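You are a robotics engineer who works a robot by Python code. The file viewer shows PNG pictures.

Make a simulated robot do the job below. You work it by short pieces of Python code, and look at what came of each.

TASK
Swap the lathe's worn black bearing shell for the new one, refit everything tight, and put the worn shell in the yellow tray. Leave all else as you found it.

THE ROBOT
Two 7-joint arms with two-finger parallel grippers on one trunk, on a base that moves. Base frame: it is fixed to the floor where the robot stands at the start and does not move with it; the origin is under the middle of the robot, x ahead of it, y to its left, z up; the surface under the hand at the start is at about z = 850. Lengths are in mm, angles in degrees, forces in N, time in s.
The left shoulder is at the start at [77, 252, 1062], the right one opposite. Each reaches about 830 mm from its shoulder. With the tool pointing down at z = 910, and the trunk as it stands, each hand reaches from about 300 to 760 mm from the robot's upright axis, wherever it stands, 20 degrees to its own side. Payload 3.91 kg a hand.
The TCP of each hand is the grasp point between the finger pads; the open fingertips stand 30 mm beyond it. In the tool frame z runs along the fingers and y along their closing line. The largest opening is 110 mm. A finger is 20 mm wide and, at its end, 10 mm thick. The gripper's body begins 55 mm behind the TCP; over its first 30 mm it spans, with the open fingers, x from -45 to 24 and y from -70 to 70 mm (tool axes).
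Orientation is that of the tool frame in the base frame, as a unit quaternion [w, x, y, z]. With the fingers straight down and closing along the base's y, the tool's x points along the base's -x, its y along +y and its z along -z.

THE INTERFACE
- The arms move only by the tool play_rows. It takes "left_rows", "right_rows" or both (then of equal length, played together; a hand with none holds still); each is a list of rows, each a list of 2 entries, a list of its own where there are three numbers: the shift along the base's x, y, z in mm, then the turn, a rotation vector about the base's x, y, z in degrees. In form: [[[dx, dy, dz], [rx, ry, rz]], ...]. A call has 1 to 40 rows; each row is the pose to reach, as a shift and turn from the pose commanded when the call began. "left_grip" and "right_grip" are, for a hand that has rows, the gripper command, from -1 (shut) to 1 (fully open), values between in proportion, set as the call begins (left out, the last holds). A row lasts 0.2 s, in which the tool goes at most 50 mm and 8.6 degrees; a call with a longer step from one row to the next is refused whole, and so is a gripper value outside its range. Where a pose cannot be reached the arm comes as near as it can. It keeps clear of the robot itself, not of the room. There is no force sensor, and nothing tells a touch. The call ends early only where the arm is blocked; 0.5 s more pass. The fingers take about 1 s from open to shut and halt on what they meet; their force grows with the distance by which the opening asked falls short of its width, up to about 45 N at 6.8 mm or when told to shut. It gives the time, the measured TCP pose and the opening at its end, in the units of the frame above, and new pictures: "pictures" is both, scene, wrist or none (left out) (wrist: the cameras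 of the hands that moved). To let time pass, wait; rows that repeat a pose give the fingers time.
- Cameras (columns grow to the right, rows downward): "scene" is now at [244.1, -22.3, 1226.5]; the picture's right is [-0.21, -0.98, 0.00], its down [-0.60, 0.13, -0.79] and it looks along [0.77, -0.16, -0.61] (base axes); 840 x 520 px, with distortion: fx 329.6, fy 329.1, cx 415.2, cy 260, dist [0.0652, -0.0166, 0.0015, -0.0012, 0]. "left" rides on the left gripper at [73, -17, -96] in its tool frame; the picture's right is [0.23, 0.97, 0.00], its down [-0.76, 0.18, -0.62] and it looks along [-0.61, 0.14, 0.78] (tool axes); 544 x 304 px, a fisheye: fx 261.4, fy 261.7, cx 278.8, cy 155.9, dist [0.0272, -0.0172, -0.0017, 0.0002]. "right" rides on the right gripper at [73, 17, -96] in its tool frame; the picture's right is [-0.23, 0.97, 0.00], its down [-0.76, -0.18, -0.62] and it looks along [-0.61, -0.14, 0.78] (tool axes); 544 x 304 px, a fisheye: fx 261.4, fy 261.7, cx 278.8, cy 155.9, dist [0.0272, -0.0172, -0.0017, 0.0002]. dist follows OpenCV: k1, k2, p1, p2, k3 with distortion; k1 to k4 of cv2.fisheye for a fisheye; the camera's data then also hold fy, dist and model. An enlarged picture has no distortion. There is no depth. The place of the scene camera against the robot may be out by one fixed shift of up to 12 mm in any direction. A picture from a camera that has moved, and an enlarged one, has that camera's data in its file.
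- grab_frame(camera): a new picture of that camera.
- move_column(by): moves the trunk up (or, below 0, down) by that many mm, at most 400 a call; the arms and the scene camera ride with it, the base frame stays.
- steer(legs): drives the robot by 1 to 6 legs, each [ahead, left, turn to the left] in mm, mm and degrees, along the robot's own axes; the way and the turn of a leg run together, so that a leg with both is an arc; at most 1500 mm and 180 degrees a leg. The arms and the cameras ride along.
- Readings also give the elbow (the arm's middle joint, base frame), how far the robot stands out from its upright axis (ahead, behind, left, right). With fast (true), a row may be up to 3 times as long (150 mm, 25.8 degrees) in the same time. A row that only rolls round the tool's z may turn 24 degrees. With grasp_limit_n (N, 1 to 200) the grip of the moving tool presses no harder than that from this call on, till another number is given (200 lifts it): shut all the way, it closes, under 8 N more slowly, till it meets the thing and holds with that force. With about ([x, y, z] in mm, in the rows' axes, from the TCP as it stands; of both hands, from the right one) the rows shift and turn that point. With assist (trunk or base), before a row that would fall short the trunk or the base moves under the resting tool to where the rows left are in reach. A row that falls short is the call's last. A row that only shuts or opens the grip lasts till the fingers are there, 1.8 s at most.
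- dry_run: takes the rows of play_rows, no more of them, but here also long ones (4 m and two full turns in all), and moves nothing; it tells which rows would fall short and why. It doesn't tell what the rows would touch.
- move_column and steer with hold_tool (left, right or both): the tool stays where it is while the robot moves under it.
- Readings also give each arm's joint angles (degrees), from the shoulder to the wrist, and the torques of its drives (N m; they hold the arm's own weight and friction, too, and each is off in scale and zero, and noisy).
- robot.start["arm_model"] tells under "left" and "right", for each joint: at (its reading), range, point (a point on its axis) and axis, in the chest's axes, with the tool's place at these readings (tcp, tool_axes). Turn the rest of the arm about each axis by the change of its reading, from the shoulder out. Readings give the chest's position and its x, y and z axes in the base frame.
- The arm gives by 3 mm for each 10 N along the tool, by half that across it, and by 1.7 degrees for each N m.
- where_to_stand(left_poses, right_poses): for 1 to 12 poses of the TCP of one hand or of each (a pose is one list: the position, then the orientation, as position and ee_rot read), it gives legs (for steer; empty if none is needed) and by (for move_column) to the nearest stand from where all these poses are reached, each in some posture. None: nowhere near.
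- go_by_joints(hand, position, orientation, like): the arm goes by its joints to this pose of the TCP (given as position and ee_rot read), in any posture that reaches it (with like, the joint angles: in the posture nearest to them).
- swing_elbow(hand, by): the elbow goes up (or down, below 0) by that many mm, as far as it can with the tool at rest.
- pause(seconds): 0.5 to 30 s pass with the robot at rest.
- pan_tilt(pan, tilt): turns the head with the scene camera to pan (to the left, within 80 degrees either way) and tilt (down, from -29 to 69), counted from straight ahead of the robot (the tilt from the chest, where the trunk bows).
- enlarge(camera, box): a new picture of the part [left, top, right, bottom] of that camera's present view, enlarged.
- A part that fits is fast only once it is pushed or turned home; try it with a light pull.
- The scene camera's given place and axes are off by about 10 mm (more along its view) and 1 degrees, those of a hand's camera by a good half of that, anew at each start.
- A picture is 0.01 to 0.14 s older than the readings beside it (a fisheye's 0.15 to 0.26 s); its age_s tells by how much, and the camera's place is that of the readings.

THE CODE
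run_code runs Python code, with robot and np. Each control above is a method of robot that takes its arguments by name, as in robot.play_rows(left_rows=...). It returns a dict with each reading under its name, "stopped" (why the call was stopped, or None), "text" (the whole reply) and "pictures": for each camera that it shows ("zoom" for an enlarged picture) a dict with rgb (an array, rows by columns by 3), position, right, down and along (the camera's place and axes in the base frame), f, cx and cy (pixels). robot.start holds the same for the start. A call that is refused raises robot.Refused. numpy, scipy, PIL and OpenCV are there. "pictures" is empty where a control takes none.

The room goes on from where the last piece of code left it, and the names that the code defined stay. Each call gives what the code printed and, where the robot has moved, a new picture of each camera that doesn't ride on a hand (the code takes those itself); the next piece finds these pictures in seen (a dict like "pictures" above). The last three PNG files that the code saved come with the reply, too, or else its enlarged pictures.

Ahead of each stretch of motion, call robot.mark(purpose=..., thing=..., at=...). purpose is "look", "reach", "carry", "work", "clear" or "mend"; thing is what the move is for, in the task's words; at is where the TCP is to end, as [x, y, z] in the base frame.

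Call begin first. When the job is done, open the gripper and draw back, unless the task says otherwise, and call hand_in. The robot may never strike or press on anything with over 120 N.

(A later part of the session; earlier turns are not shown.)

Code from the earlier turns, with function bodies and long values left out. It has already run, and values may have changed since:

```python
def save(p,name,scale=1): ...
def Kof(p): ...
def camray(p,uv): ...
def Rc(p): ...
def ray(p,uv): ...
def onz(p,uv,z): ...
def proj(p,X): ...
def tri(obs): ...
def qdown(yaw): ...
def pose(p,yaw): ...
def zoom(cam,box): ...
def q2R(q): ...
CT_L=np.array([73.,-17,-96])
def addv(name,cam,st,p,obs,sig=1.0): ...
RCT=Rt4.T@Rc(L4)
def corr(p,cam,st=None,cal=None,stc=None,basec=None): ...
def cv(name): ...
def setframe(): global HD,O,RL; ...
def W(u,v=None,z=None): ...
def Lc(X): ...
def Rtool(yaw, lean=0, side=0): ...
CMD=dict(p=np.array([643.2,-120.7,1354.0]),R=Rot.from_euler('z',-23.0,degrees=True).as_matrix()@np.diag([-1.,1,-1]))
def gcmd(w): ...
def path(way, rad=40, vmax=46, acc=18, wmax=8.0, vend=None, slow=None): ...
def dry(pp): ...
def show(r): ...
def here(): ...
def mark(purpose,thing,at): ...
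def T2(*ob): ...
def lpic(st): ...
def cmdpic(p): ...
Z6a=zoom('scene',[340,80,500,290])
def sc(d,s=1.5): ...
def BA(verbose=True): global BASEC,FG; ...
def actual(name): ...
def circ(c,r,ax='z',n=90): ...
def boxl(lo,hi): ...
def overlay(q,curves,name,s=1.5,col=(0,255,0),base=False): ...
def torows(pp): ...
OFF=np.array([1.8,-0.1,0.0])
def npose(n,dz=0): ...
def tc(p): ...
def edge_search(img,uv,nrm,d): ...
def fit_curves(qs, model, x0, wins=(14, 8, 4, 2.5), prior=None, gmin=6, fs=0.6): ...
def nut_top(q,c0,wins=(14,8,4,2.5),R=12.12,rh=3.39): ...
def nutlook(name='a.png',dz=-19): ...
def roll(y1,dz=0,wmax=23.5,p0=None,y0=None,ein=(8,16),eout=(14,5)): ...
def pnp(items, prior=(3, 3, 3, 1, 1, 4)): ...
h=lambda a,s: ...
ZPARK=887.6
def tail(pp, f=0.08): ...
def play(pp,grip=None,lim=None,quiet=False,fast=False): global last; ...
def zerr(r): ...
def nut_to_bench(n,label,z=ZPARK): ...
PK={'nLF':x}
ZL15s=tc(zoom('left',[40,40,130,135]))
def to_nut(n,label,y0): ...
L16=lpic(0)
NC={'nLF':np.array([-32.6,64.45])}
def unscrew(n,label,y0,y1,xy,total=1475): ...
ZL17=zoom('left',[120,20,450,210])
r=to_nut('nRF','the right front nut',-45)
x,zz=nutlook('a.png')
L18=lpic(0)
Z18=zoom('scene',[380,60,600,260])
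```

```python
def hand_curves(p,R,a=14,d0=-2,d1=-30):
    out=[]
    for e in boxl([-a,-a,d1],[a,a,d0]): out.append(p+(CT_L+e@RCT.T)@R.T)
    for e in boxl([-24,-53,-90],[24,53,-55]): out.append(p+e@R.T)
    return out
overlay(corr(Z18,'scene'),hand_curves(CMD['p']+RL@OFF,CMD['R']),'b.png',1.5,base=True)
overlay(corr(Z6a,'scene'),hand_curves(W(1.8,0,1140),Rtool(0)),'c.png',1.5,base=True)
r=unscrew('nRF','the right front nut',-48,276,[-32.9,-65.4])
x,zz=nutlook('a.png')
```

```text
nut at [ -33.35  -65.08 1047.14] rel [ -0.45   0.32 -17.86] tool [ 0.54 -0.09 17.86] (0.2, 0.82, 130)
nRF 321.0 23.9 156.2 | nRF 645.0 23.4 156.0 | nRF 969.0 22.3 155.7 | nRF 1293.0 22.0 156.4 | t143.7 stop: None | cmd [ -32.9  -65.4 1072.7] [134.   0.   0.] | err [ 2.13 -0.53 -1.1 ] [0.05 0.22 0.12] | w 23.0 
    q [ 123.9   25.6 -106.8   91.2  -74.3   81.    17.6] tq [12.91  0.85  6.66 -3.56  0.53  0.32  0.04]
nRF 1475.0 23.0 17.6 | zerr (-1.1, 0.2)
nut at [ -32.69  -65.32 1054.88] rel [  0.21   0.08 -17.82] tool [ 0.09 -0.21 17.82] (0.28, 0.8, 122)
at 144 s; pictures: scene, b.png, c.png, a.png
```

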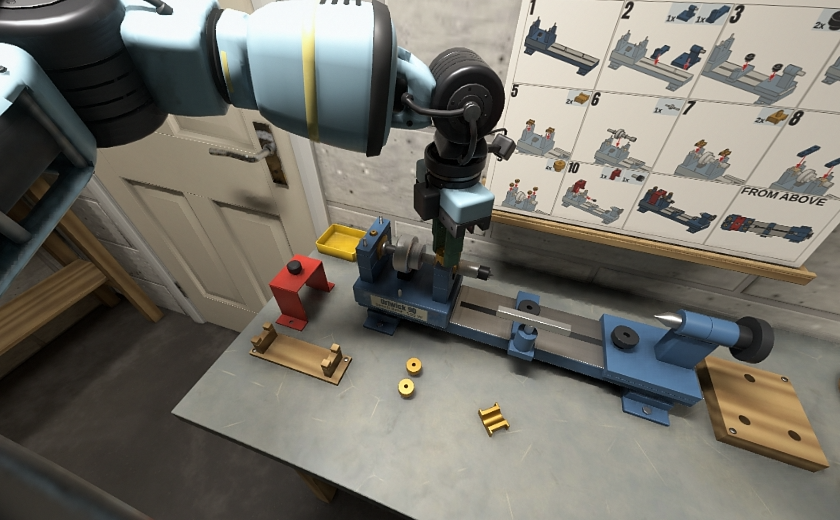

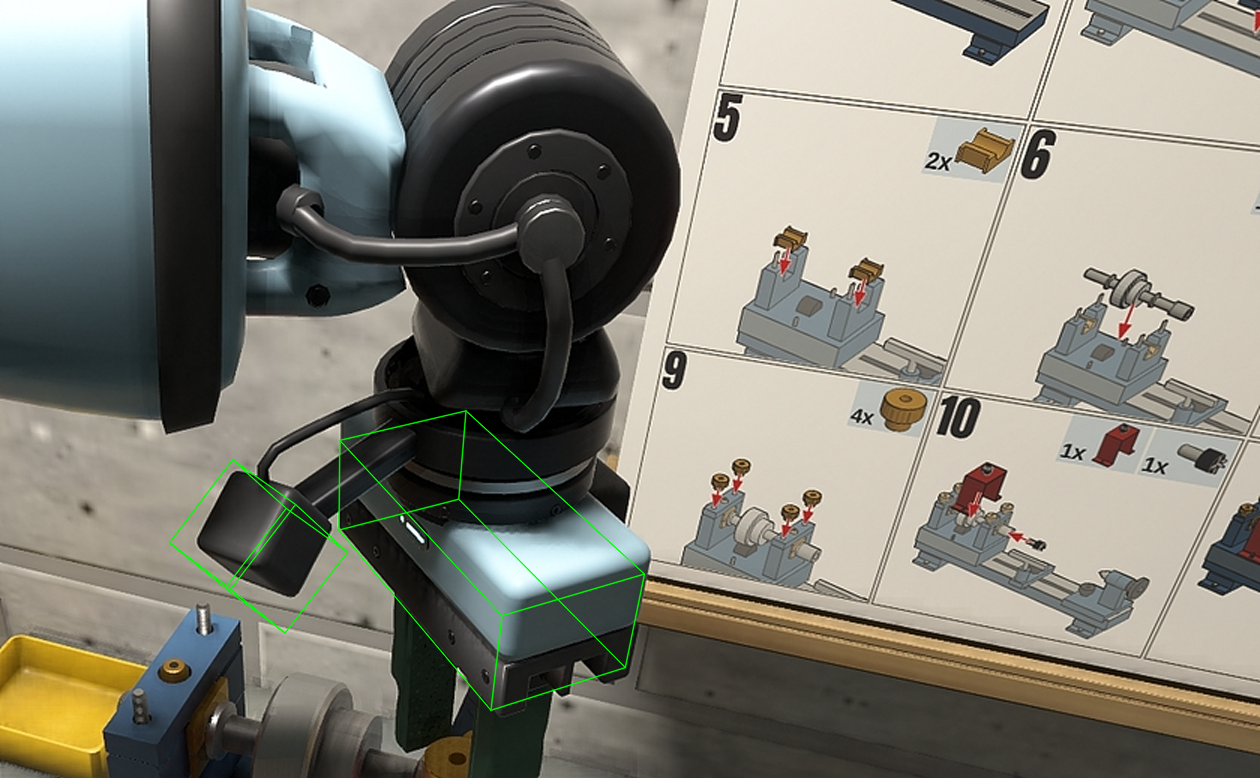

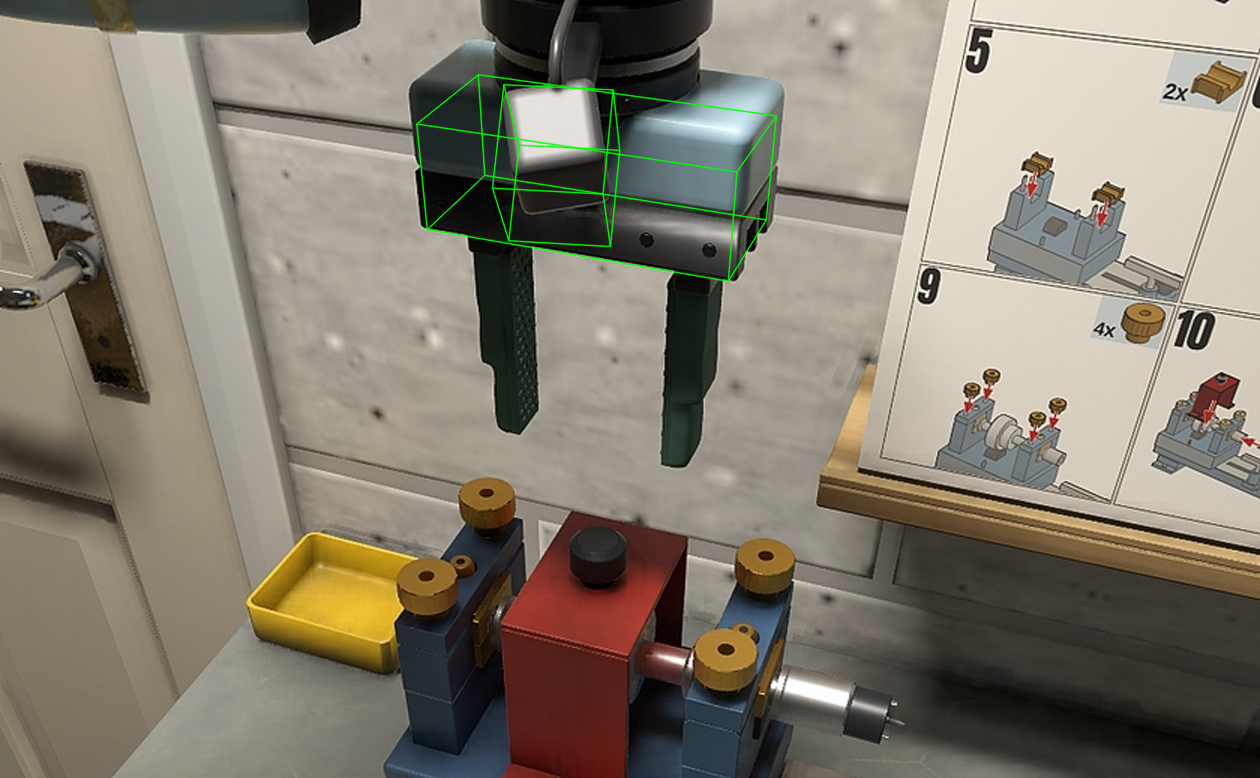

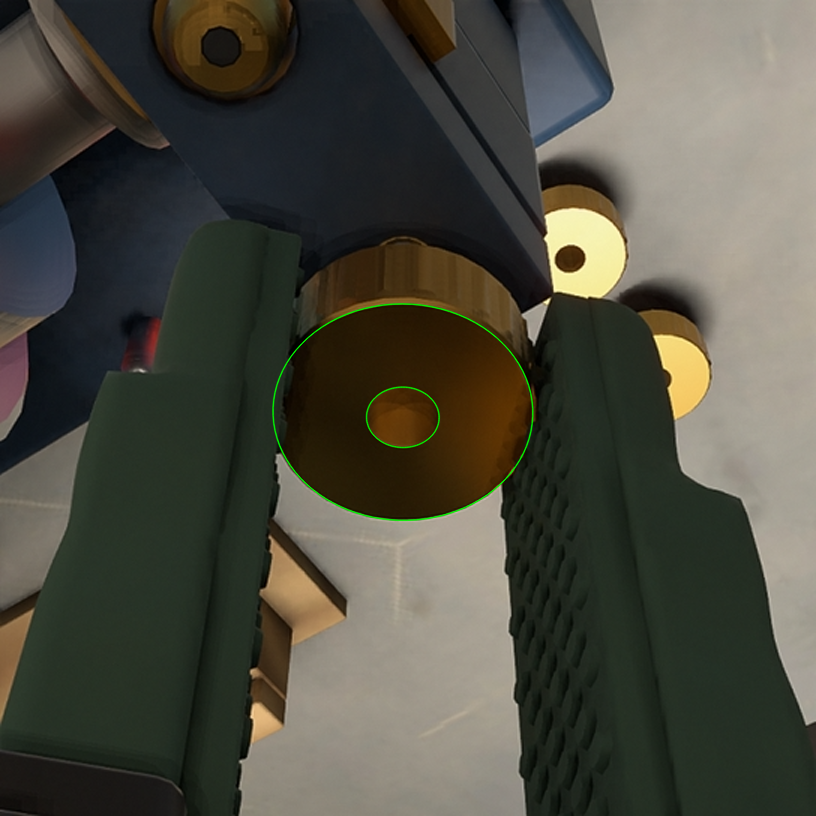

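```python
ZL19t=tc(zoom('left',[120,0,450,200])); P19=here()
r=nut_to_bench('nRF','the right front nut',ZPARK); print(zerr(r))
mark('clear','the right front nut',CMD['p']+[0,0,40])
r=play([here()],grip=42,quiet=True)
PK['nRF']=nutlook(None,-17)[0]
L20=tc(lpic(0)); 
uv=proj(L20,W(-154.3,-188.7,857)); ZL20s=tc(zoom('left',[uv[0]-50,uv[1]-50,uv[0]+50,uv[1]+50])); save(ZL20s,'c.png',1.5)
r=to_nut('nRB','the right back nut',-42)
x,zz=nutlook('a.png')
Z21=zoom('scene',[380,60,600,260]); save(Z21,'b.png')
R21=robot.grab_frame(camera='right')['pictures']['right']
```

```text
t146.5 stop: None | cmd [-158.  -115.   887.6] [0. 0. 0.] | err [ 0.56 -0.16  1.3 ] [ 0.    0.   -0.03] | w 23.0 
    q [ 103.6   21.3 -112.2  109.5 -100.7   69.2  -87.8] tq [10.29  1.84  6.25 -0.46 -0.06 -0.21  0.08]
(1.3, 0.9)
nut at [-158.15 -115.38  871.17] rel [ -0.15  -0.38 -16.43] tool [ 0.15 -0.38 16.43] (0.24, 0.84, 130)
t150.6 stop: None | cmd [  29.52  -66.04 1065.  ] [-42.   0.   0.] | err [1.39 1.55 0.1 ] [-0.21  0.15  0.19] | w 42.2 
    q [ 114.6   20.5  -97.3   73.3  -81.3   88.  -168.3] tq [13.85  0.76  7.28 -2.99 -0.04 -0.3   0.08]
nut at [  30.15  -65.68 1046.11] rel [  0.63   0.36 -18.89] tool [-0.23  0.69 18.89] (0.11, 0.97, 130)
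at 151 s; pictures: scene, c.png, a.png, b.png
```

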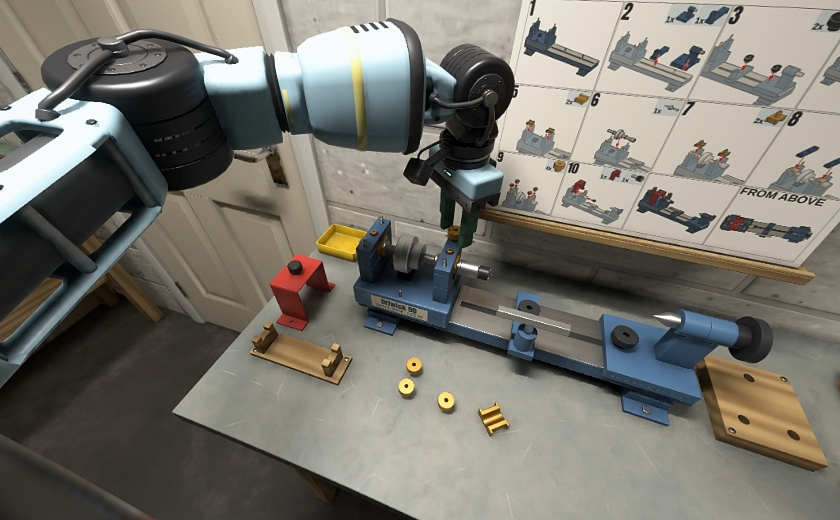

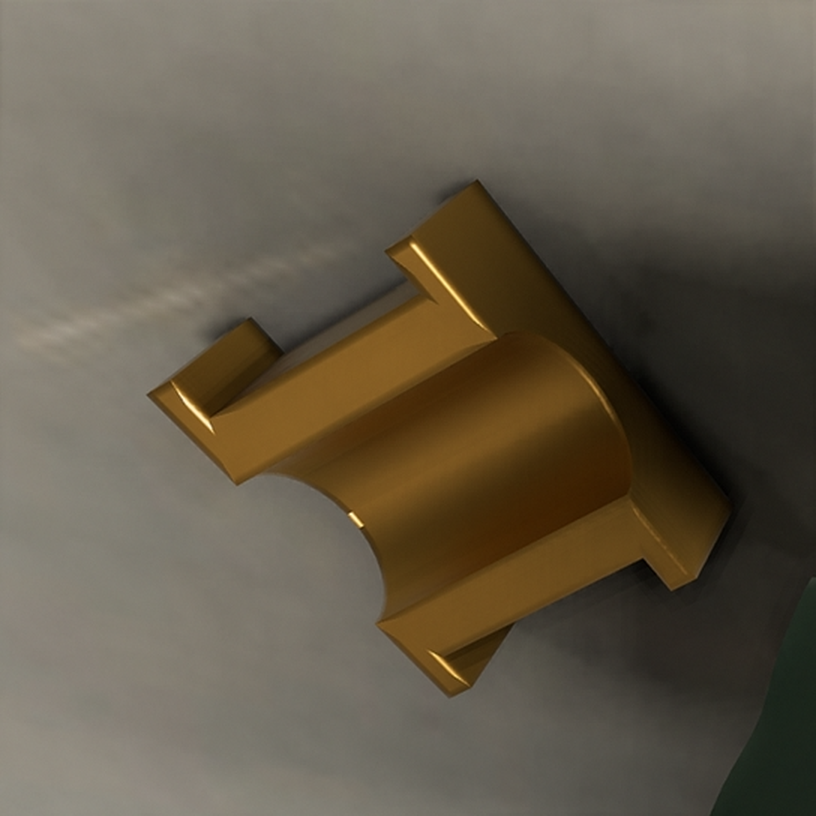

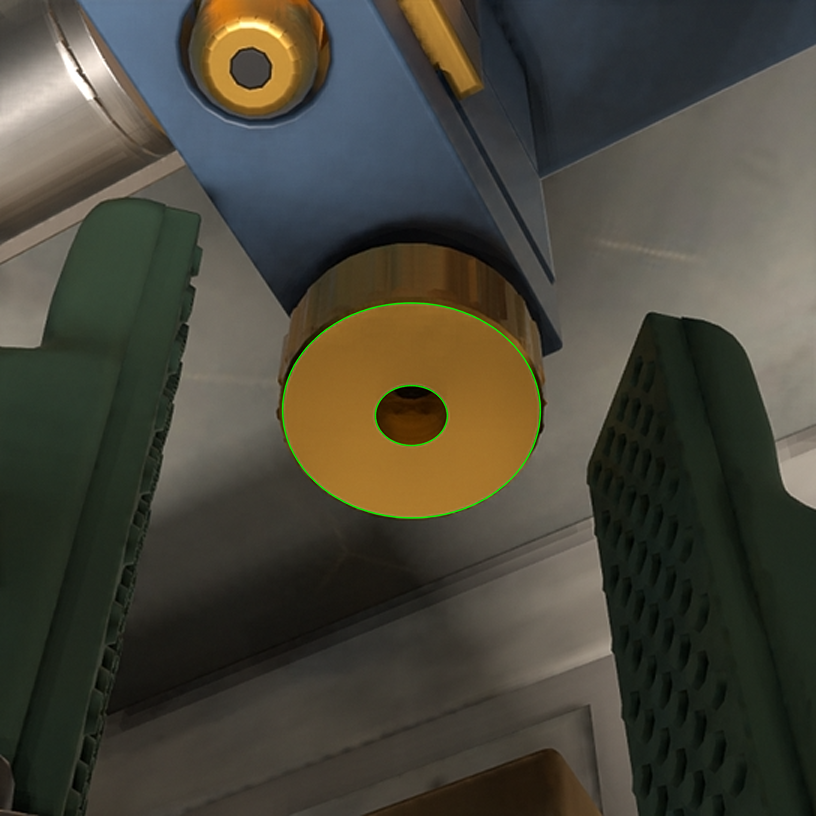

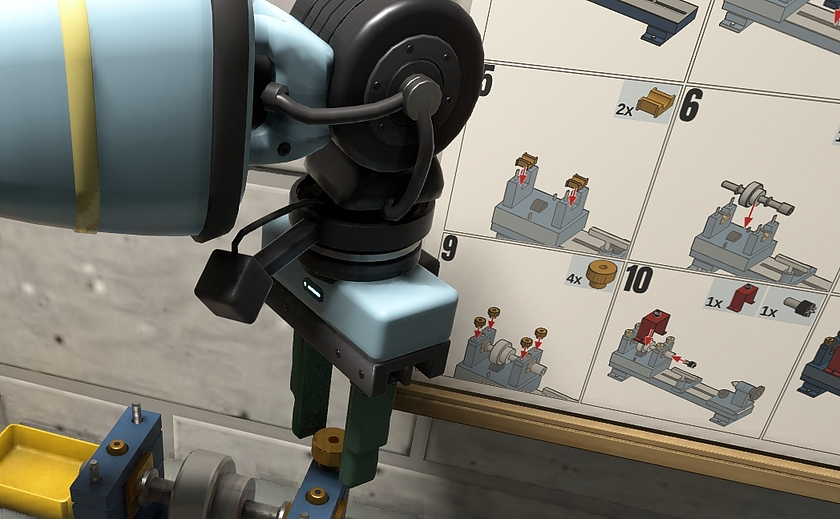

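```python
r=unscrew('nRB','the right back nut',-39,108,[30.1,-65.6])
x,zz=nutlook('a.png')
```

```text
nut at [  29.77  -65.52 1046.88] rel [ -0.33   0.08 -18.12] tool [ 0.3  -0.16 18.12] (0.18, 0.82, 130)
nRB 150.0 23.6 -18.9 | nRB 297.0 23.3 -19.1 | nRB 444.0 22.4 -19.0 | nRB 591.0 23.3 -18.9 | nRB 738.0 23.5 -19.0 | nRB 885.0 22.8 -19.1 | nRB 1032.0 22.3 -19.0 | nRB 1179.0 23.5 -19.1 | nRB 1326.0 23.5 -19.0 | nRB 1473.0 22.9 -19.0 | Traceback (most recent call last):
  File "code52", line 2, in <module>
    r=unscrew('nRB','the right back nut',-39,108,[30.1,-65.6])
  File "code48", line 14, in unscrew
    r=play(pre+roll(a+d,d/360+(3.6 if fin else 0),eout=(14,4,0.5) if fin else (14,5)),grip=0,quiet=not fin); first=False
  File "code46", line 9, in play
    r=robot.play_rows(left_rows=torows(pp),**kw); last=r
Refused: row 3 steps farther than a row can; nothing moved
at 204 s; pictures: scene, 218_zoom.png
```

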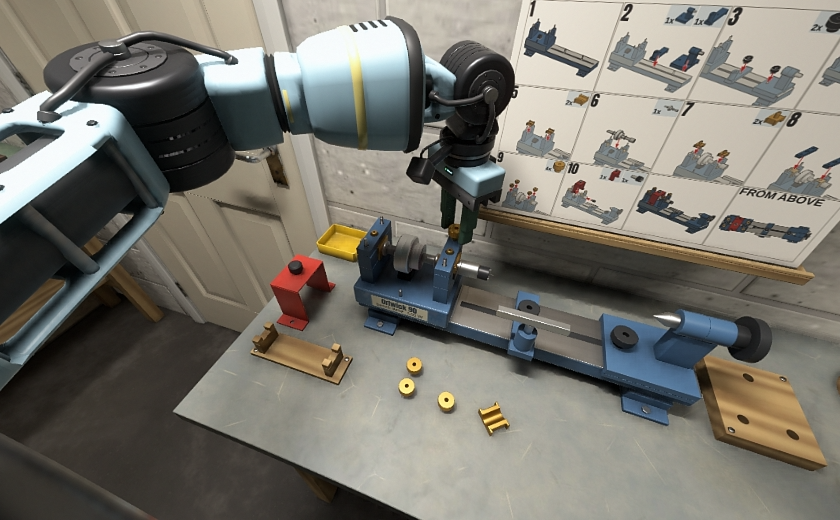

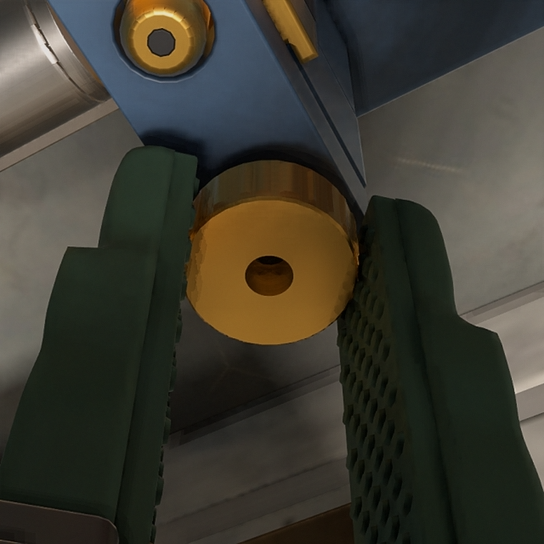

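```python
print(Lc(CMD['p']),CMD['a'])
x,zz=nutlook(None)
r=play([here()]+roll(25,3.6,eout=(14,4,0.5)),grip=0); print(zerr(r))
x,zz=nutlook('a.png')
```

```text
[  30.1   -65.6  1069.09] [-39.   0.   0.]
nut at [  29.99  -65.43 1050.32] rel [ -0.11   0.17 -18.77] tool [ 0.19  0.06 18.77] (0.11, 0.98, 130)
t205.6 stop: None | cmd [  30.1   -65.6  1072.69] [25.  0.  0.] | err [-0.06  1.95 -0.19] [-0.01 -0.26  0.2 ] | w 22.3 
    q [ 115.8   20.3  -98.7   73.   -80.    87.4 -101.6] tq [13.96  0.95  7.2  -4.1  -0.1  -0.44 -0.03]
(-0.2, 0.2)
nut at [  29.71  -66.01 1055.02] rel [ -0.39  -0.41 -17.67] tool [ 0.53 -0.21 17.67] (0.26, 0.88, 118)
at 206 s; pictures: scene, a.png
```

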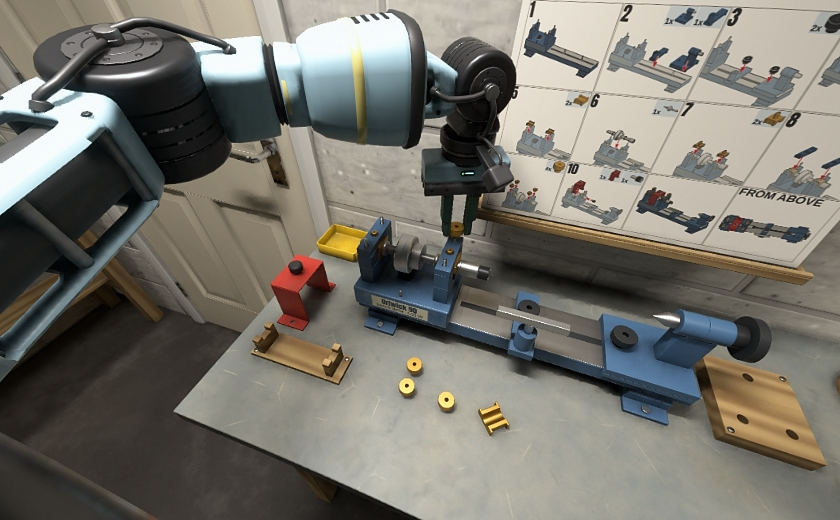

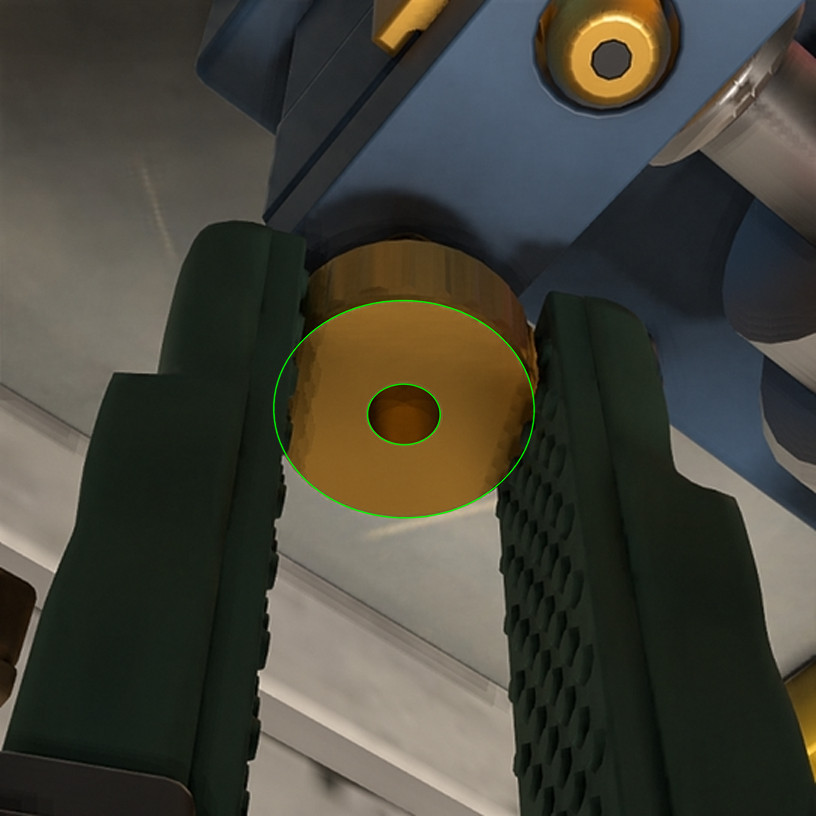

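```python
r=nut_to_bench('nRB','the right back nut',ZPARK); print(zerr(r))
mark('clear','the right back nut',CMD['p']+[0,0,40])
r=play([here()],grip=42,quiet=True)
PK['nRB']=nutlook(None,-17)[0]
Z22=zoom('scene',[350,200,500,310]); save(Z22,'c.png')
def tail(pp,f=(0.25,0.03)):
    a=pp[-2] if len(pp)>1 else here(); b=pp[-1]
    return pp[:-1]+[b+(a-b)*k for k in f]+[b]
CAPR=np.array([-1.5,-65.6,1046.0]); c=Lc(CMD['p'])
mark('reach','the right bearing cap',W(CAPR))
pp=tail(path([(W(c[0],c[1],1100),0),(W(CAPR[0],CAPR[1],1104),0),(W(CAPR+[0,0,14]),0)],rad=[60,22],slow=[(-18,0,14)]))
print(dry(pp)); r=play(pp)
ZL22=tc(zoom('left',[205,50,355,200])); save(ZL22,'a.png',1.5); L22=tc(lpic(0)); save(L22,'b.png',2)
```

```text
t208.3 stop: None | cmd [-120.  -115.   887.6] [0. 0. 0.] | err [-0.1  -0.26  0.8 ] [0.   0.   0.33] | w 22.3 
    q [ 102.3   20.8 -109.8  101.6  -98.4   70.2  -95.3] tq [11.1   0.75  7.2  -1.21 -0.24 -0.57 -0.02]
(0.8, 1.1)
nut at [-120.38 -115.91  871.14] rel [ -0.38  -0.91 -16.46] tool [ 0.38 -0.91 16.46] (0.23, 0.81, 129)
every row is in reach
t211.6 stop: None | cmd [  -1.5  -65.6 1060. ] [0. 0. 0.] | err [1.49 1.27 0.9 ] [ 0.02 -0.11  0.22] | w 42.2 
    q [ 115.8   24.2  -98.1   83.2  -81.3   86.6 -120.1] tq [12.89  1.7   7.39 -3.09 -0.06 -0.37  0.13]
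at 212 s; pictures: scene, c.png, a.png, b.png
```

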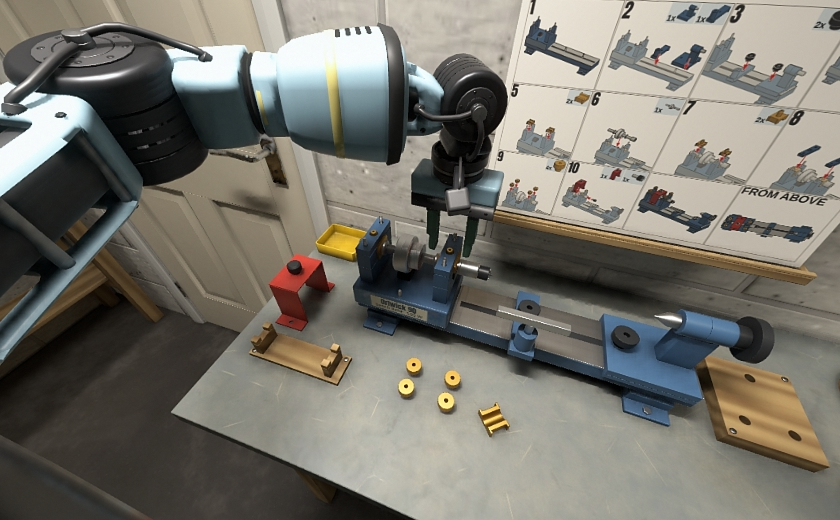

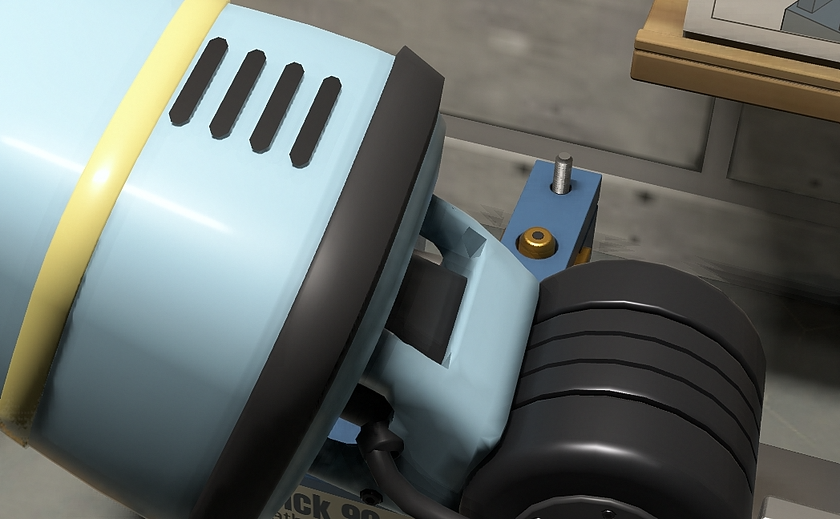

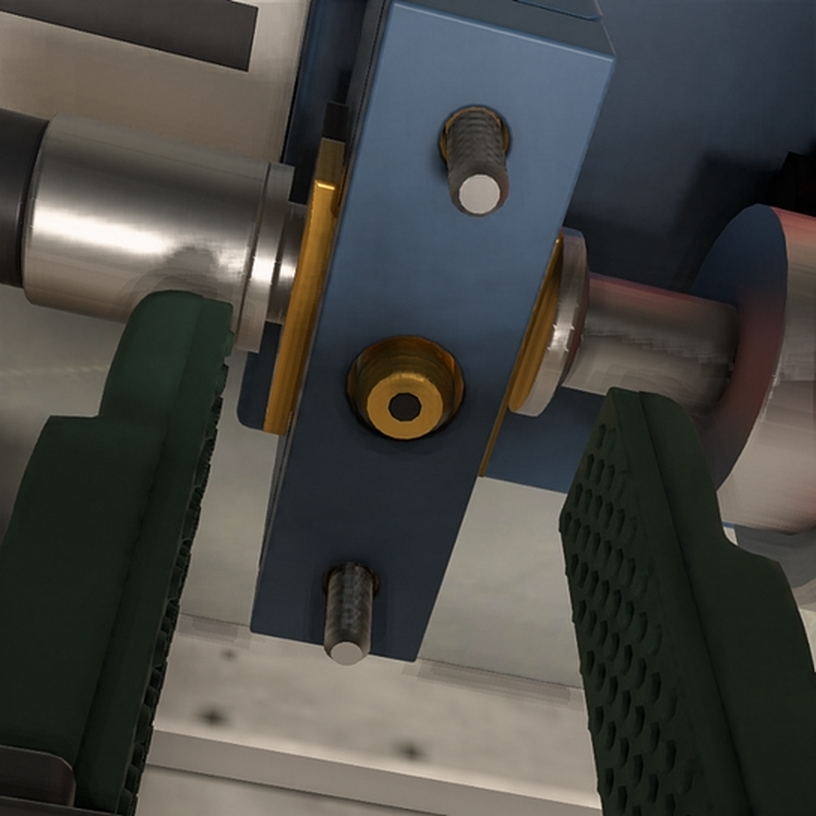

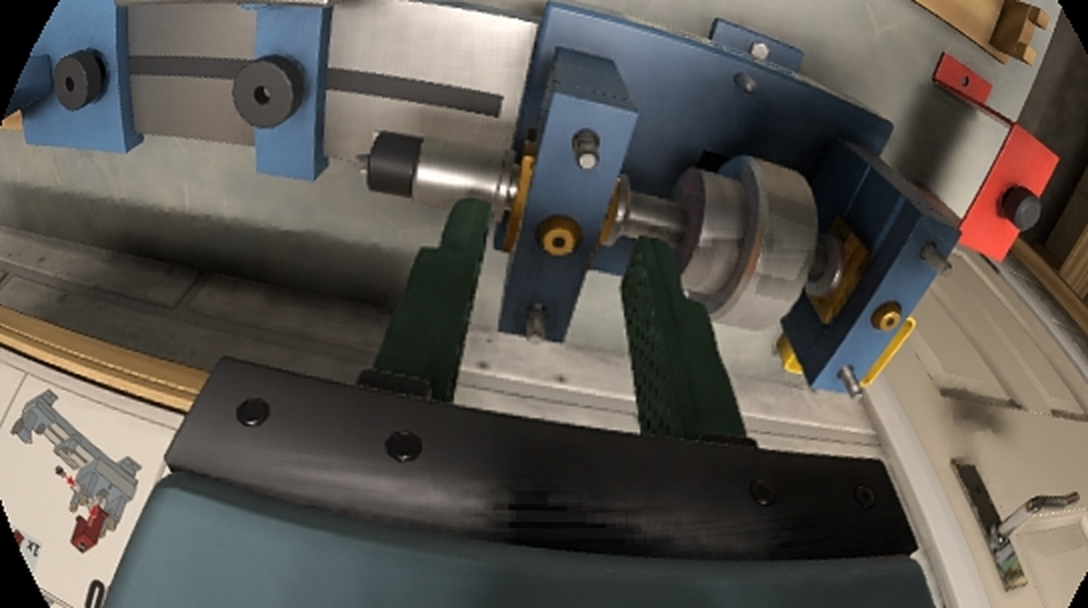

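```python
def line(a,b,n=30): return np.linspace(a,b,n)
def rot2(a): a=np.radians(a); return np.array([[np.cos(a),-np.sin(a),0],[np.sin(a),np.cos(a),0],[0,0,1]])
q=ZL22
print('corners',Lc(onz(q,h([[394,0],[615,58],[415,661],[251,632]],1.5),1025.5)))
print('studs',Lc(onz(q,h([[478.5,194],[345.5,653.5]],1.5),1040.5)))
print('stem',Lc(onz(q,h([404.5,407],1.5),1030.2)))
print(fit_curves([q],lambda x:[circ([x[0],x[1],1025.5],x[2],n=80)],[-1.5,-65.6,7],(8,4,2.5)))
mark('reach','the right bearing cap',W(CAPR))
r=play(path([(W(CAPR),0)],vmax=12,acc=8))
r=play([here()],grip=0)
ZL23=tc(zoom('left',[200,50,360,210])); save(ZL23,'a.png',1.5)
```

```text
corners [[ -45.5   -77.43 1025.5 ]
 [ -45.34  -54.33 1025.5 ]
 [  39.57  -54.43 1025.5 ]
 [  39.81  -77.79 1025.5 ]]
studs [[ -34.05  -66.11 1040.5 ]
 [  27.27  -66.35 1040.5 ]]
stem [  -3.13  -66.15 1030.2 ]
(array([ -3.07, -66.14,   6.94]), (0.3, 0.74, 80))
t212.7 stop: None | cmd [  -1.5  -65.6 1046. ] [0. 0. 0.] | err [0.49 0.55 0.5 ] [ 0.02 -0.11  0.22] | w 42.2 
    q [ 114.4   24.2  -98.6   83.5  -82.4   85.3 -119.9] tq [13.24  1.13  7.67 -3.2  -0.07 -0.48  0.02]
t213.4 stop: None | cmd [  -1.5  -65.6 1046. ] [0. 0. 0.] | err [0.58 0.59 0.3 ] [ 0.02 -0.11  0.22] | w 23.7 
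    q [ 114.4   24.2  -98.6   83.5  -82.4   85.3 -119.9] tq [13.37  0.74  7.6  -3.69 -0.04 -0.34  0.08]
at 213 s; pictures: scene, a.png
```

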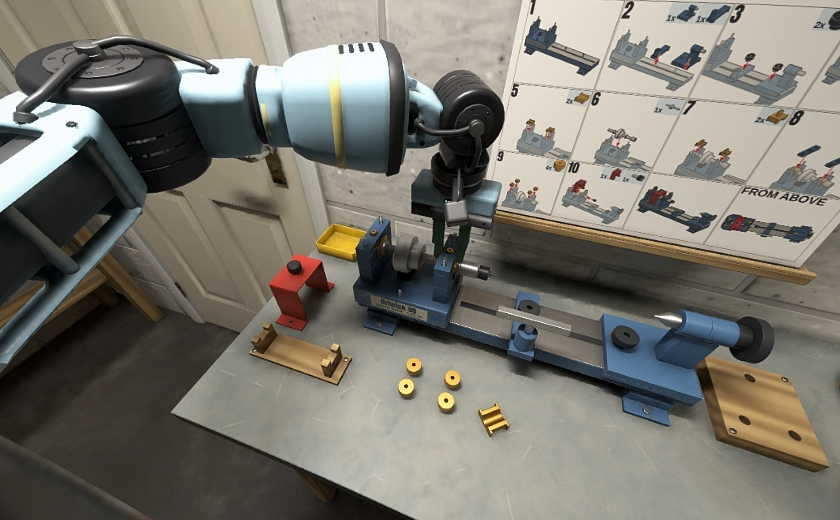

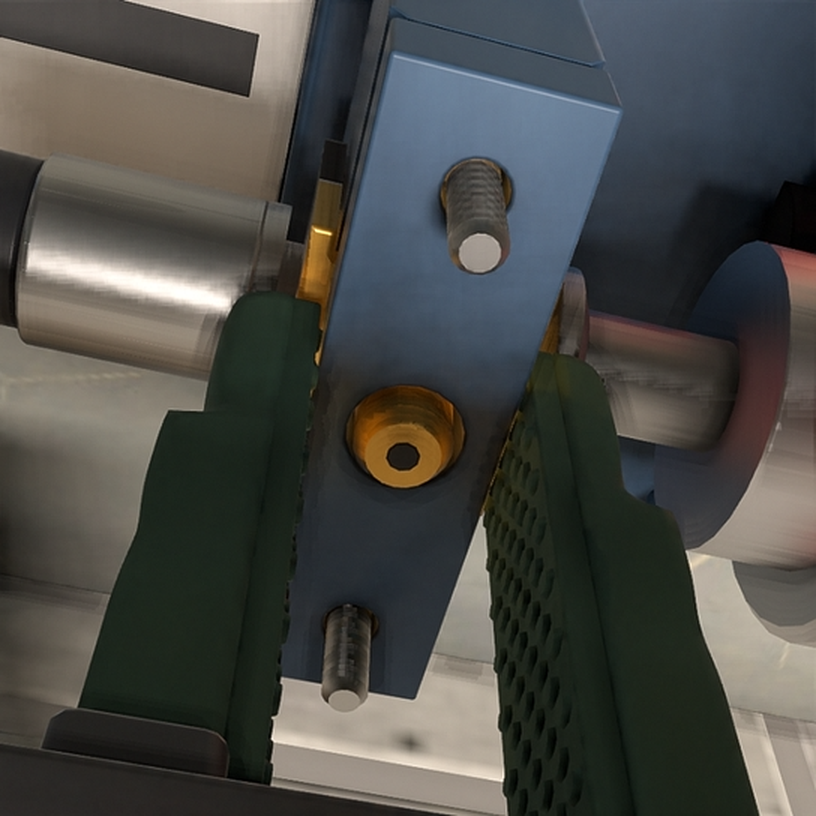

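```python
print('corners',Lc(onz(ZL23,h([[393,52],[622,111],[415,699]],1.5),1025.5)),'studs',Lc(onz(ZL23,h([[480.5,252],[343.5,700.5]],1.5),1040.5)))
def carry(src,dst,zl,yaw0=0,yaw1=0,slow0=(30,12),slow1=(10,6),via=None):
    way=[(W(src[0],src[1],zl),yaw0)]+(via or [(W(dst[0],dst[1],zl-10),yaw1)])+[(W(dst),yaw1)]
    pp=path(way,rad=[12]+[60]*4,slow=[(0,slow0[0],slow0[1]),(-slow1[0],0,slow1[1])])
    d=dry(pp); assert d.startswith('every'),d
    return pp
CAPR_T=np.array([-228,-120,881.6])
mark('carry','the right bearing cap',W(CAPR_T))
r=play(carry(CAPR,CAPR_T,1092,via=[(W(-150,-105,1085),0),(W(-228,-120,990),0)])); print(zerr(r))
ZL24=tc(zoom('left',[200,50,360,210])); save(ZL24,'a.png',1.5)
Z24=zoom('scene',[350,200,500,310]); save(Z24,'b.png')
```

```text
corners [[ -44.65  -77.17 1025.5 ]
 [ -44.47  -53.53 1025.5 ]
 [  42.    -53.68 1025.5 ]] studs [[ -33.12  -65.68 1040.5 ]
 [  29.49  -66.   1040.5 ]]
t216.8 stop: None | cmd [-228.  -120.   881.6] [0. 0. 0.] | err [ 1.55  0.73 -0.1 ] [ 0.02 -0.11  0.22] | w 23.7 
    q [ 102.1   20.  -114.1  120.8 -107.6   70.5  -73.5] tq [10.48  1.56  7.38  0.35  0.12 -0.43 -0.02]
(-0.1, -0.6)
at 217 s; pictures: scene, a.png, b.png
```

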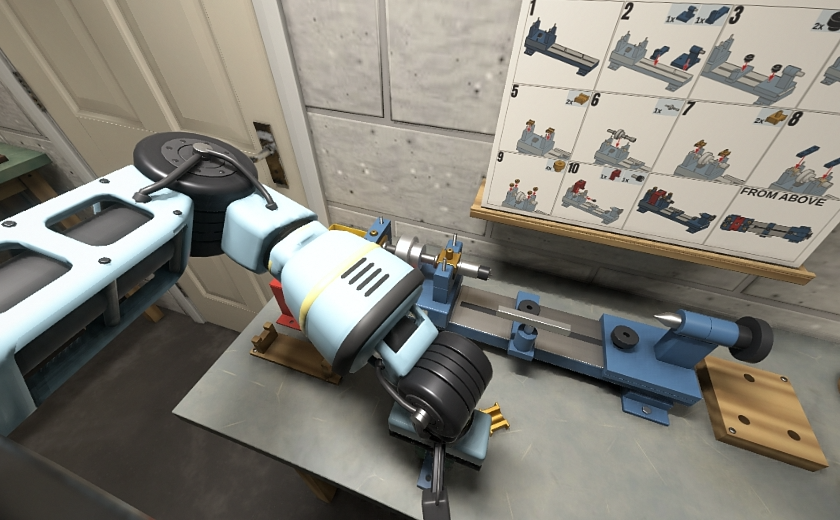

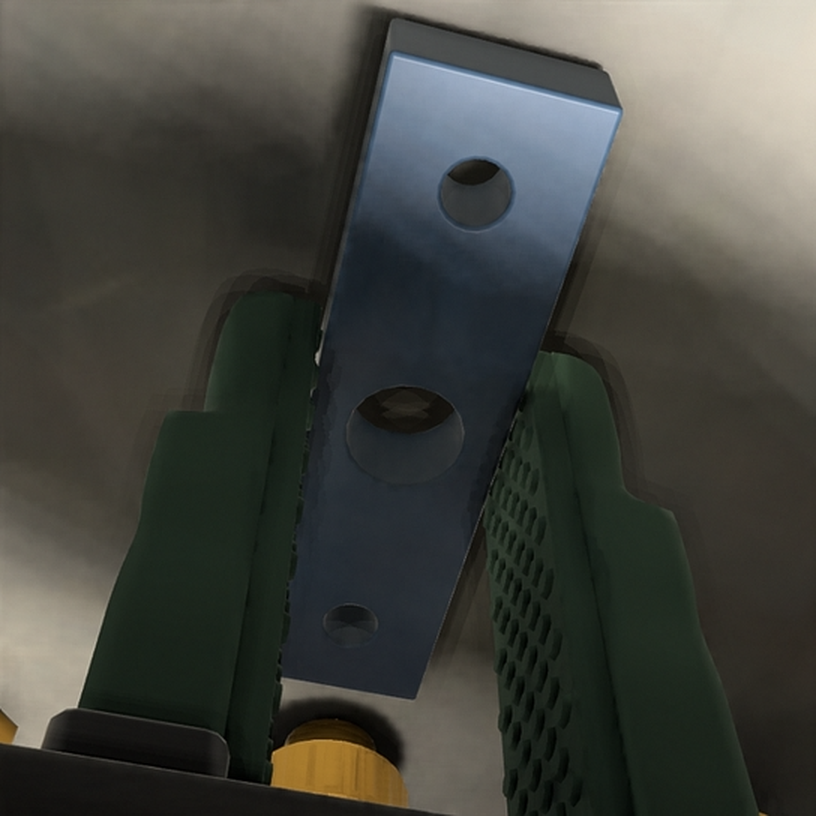

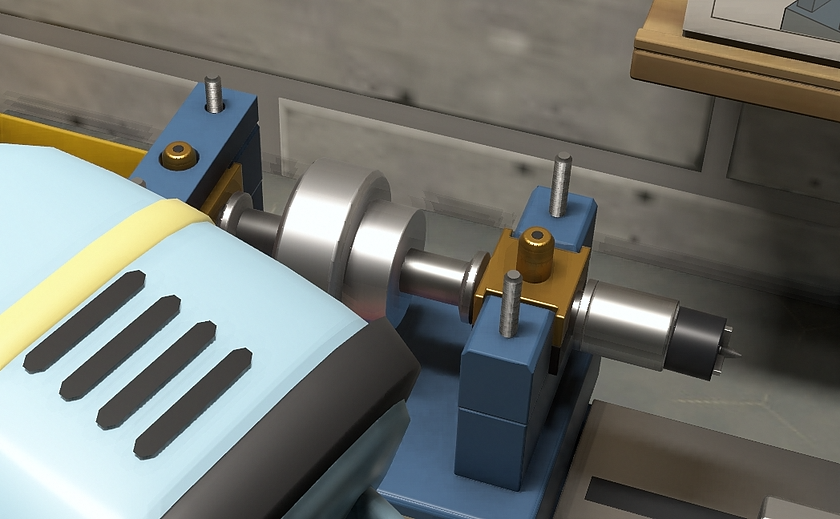

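```python
mark('clear','the right bearing cap',CMD['p']+[0,0,40])
r=play([here()],grip=42)
ZL25=tc(zoom('left',[200,50,360,210])); save(ZL25,'b.png',1.5)
CAPL=np.array([-2.0,64.3,1046.0])
mark('reach','the left bearing cap',W(CAPL))
pp=path([(W(-222,-115,990),0),(W(-130,-20,1100),0),(W(CAPL[0],CAPL[1],1104),0),(W(CAPL),0)],rad=[60,60,22],slow=[(-25,0,12)])
d=dry(pp); assert d.startswith('every'),d
r=play(pp)
r=play([here()],grip=0)
ZL26=tc(zoom('left',[200,50,360,210])); save(ZL26,'a.png',1.5)
```

```text
t217.4 stop: None | cmd [-228.  -120.   881.6] [0. 0. 0.] | err [ 1.55  0.73 -0.2 ] [ 0.02 -0.11  0.22] | w 41.5 
    q [ 102.1   20.  -114.1  120.8 -107.6   70.5  -73.6] tq [ 9.87  0.71  6.82  0.48  0.06 -0.3   0.08]
t220.6 stop: None | cmd [  -2.    64.3 1046. ] [0. 0. 0.] | err [ 1.1   0.88 -0.7 ] [ 0.02 -0.11  0.22] | w 41.5 
    q [ 115.1   41.4 -100.9   89.5  -83.2   85.1 -131.2] tq [12.38 -0.8   7.67 -3.12 -0.07 -0.48  0.  ]
t221.1 stop: None | cmd [  -2.    64.3 1046. ] [0. 0. 0.] | err [ 1.13  0.79 -0.7 ] [ 0.02 -0.11  0.22] | w 23.5 
    q [ 115.1   41.4 -100.9   89.5  -83.2   85.1 -131.2] tq [12.4  -0.73  7.91 -3.41  0.24 -0.24 -0.01]
at 221 s; pictures: scene, b.png, a.png
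```

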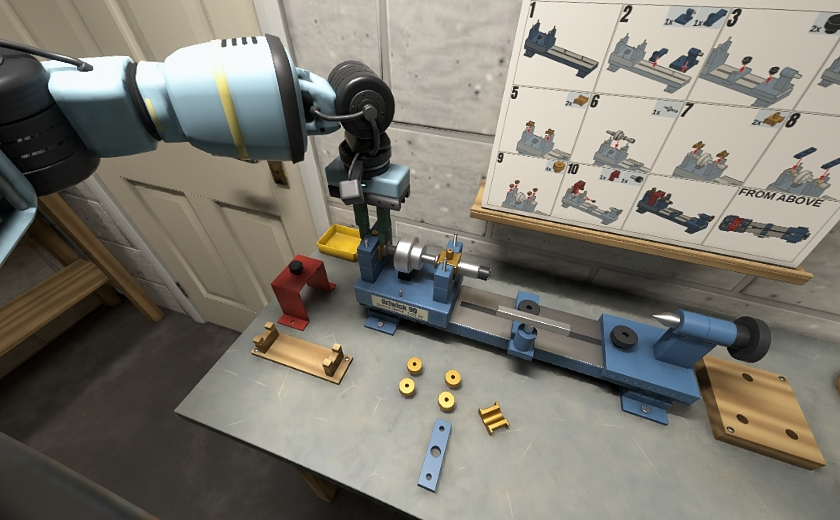

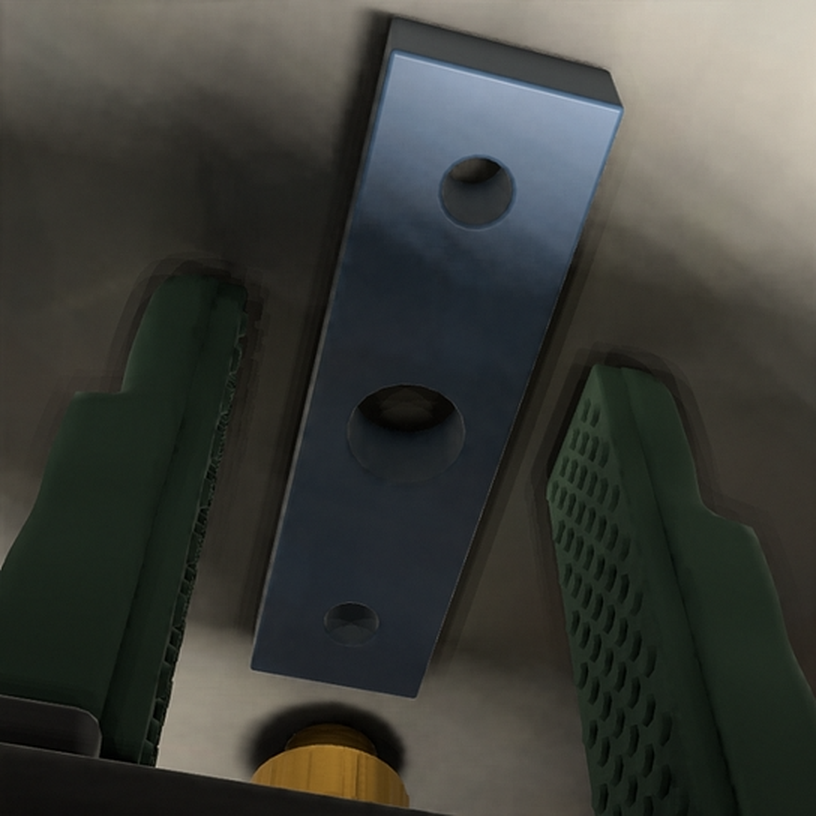

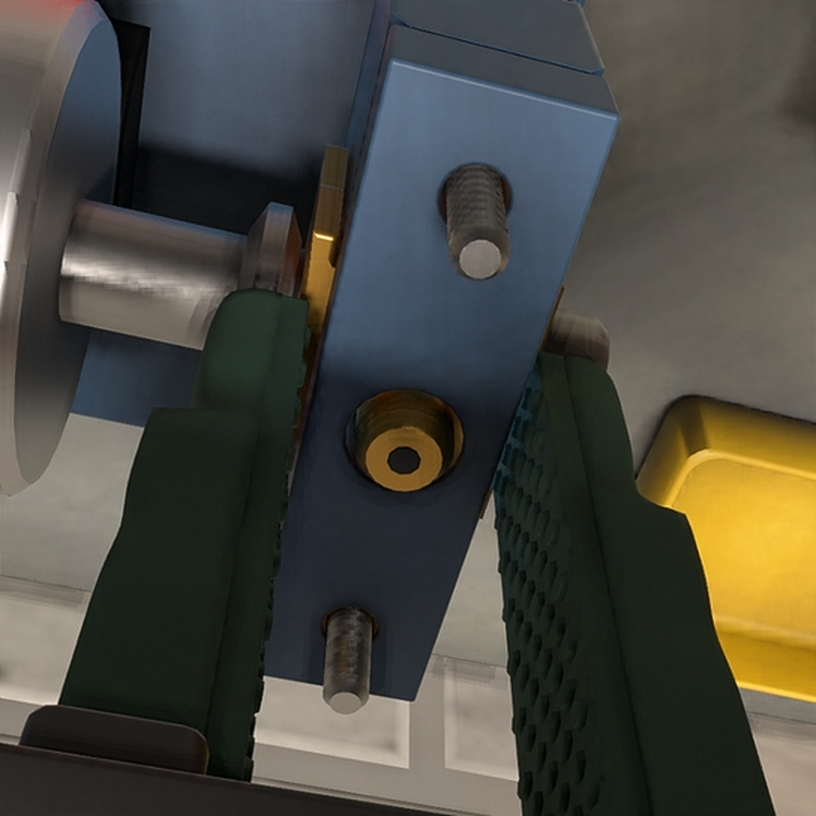

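```python
CAPL_T=np.array([-228,-55,881.3])
mark('carry','the left bearing cap',W(CAPL_T))
r=play(carry(CAPL,CAPL_T,1092,via=[(W(-140,-10,1085),0),(W(-228,-55,985),0)])); print(zerr(r))
mark('clear','the left bearing cap',CMD['p']+[0,0,40])
r=play([here()],grip=38,quiet=True)
ZL27=tc(zoom('left',[200,50,360,210]))
UR=np.array([-1.7,-65.7,1046.0])
mark('reach','the right upper shell',W(UR))
pp=path([(W(-222,-55,990),0),(W(-130,-62,1100),0),(W(UR[0],UR[1],1104),0),(W(UR),0)],rad=[60,60,22],slow=[(-25,0,12)])
d=dry(pp); assert d.startswith('every'),d
r=play(tail(pp),grip=30)
ZL28=tc(zoom('left',[200,50,360,210])); save(ZL28,'a.png',1.5); save(ZL27,'b.png',1)
```

```text
t224.4 stop: None | cmd [-228.   -55.   881.3] [0. 0. 0.] | err [1.62 0.69 0.4 ] [ 0.02 -0.11  0.22] | w 23.5 
    q [ 101.4   32.6 -115.   127.6 -111.3   71.1  -78.8] tq [ 9.    0.39  6.08  1.07 -0.21 -0.38  0.13]
(0.4, 0.6)
t228.2 stop: None | cmd [  -1.7  -65.7 1046. ] [0. 0. 0.] | err [-0.61  0.68 -0.5 ] [ 0.02 -0.11  0.22] | w 29.9 
    q [ 114.9   24.2  -99.5   83.6  -81.8   84.7 -119.9] tq [13.34  0.58  7.25 -3.66 -0.01 -0.45  0.08]
at 228 s; pictures: scene, a.png, b.png
```

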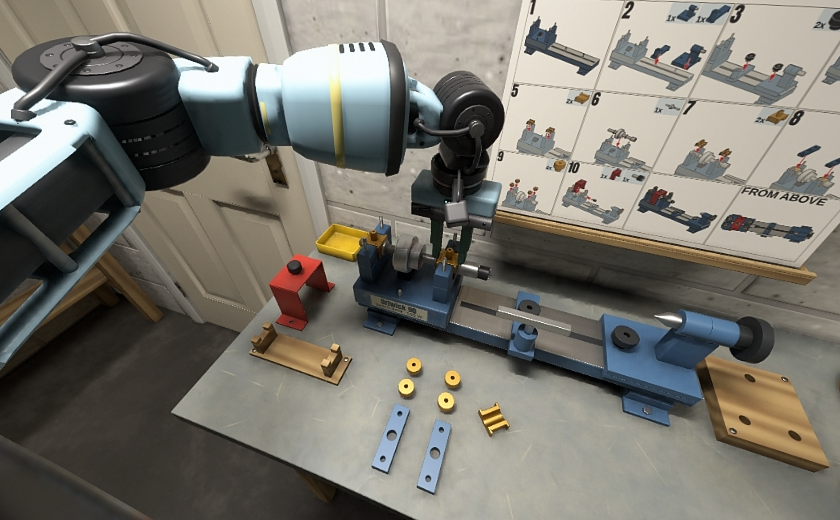

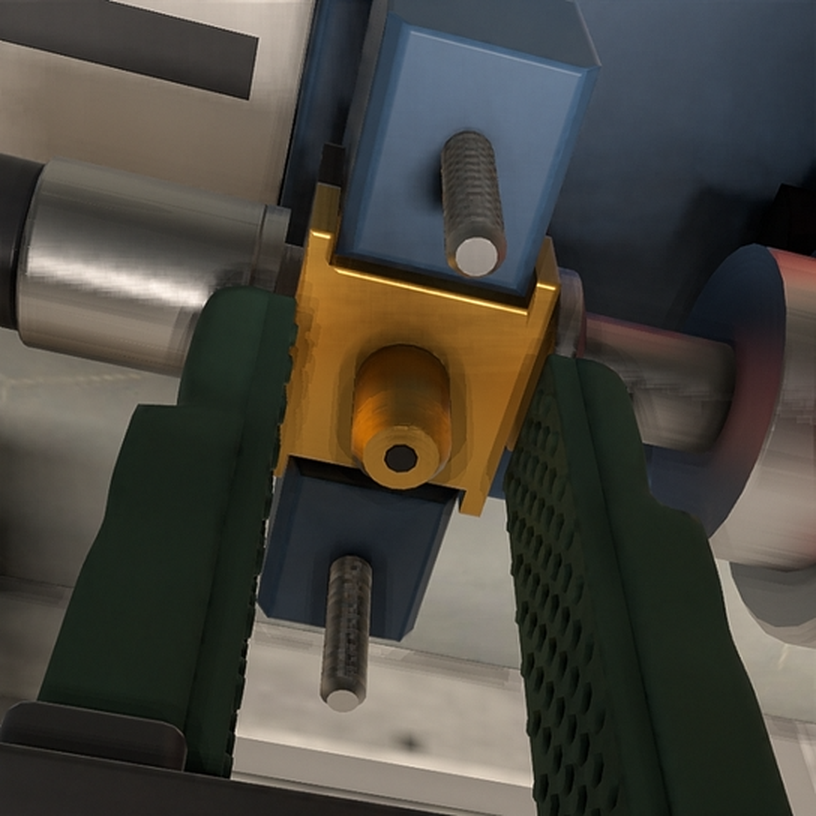

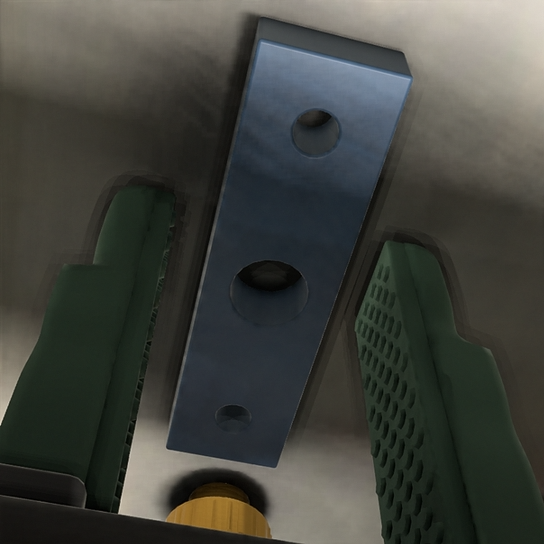

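```python
r=play([here()],grip=0)
ZL29=tc(zoom('left',[200,50,360,210])); save(ZL29,'a.png',1.5)
UR_T=np.array([-226,-183,896.5])
mark('carry','the right upper shell',W(UR_T))
r=play(carry(UR,UR_T,1106,slow0=(20,10),via=[(W(-130,-125,1095),0),(W(-226,-183,985),0)])); print(zerr(r))
ZL30=tc(zoom('left',[200,50,360,210])); save(ZL30,'b.png',1.5)
```

```text
t229.0 stop: None | cmd [  -1.7  -65.7 1046. ] [0. 0. 0.] | err [0.8  0.91 0.  ] [ 0.02 -0.11  0.22] | w 10.8 
    q [ 115.    24.1  -99.5   83.6  -81.8   84.8 -119.9] tq [13.22  0.7   7.69 -3.08  0.1  -0.35  0.02]
t232.5 stop: None | cmd [-226.  -183.   896.5] [0. 0. 0.] | err [ 1.23  0.64 -0.3 ] [ 0.02 -0.11  0.22] | w 10.8 
    q [ 104.7    8.9 -112.2  113.4 -101.3   70.2  -71.5] tq [10.58  0.93  6.93 -1.05 -0.05 -0.37  0.07]
(-0.3, -0.1)
at 232 s; pictures: scene, a.png, b.png
```

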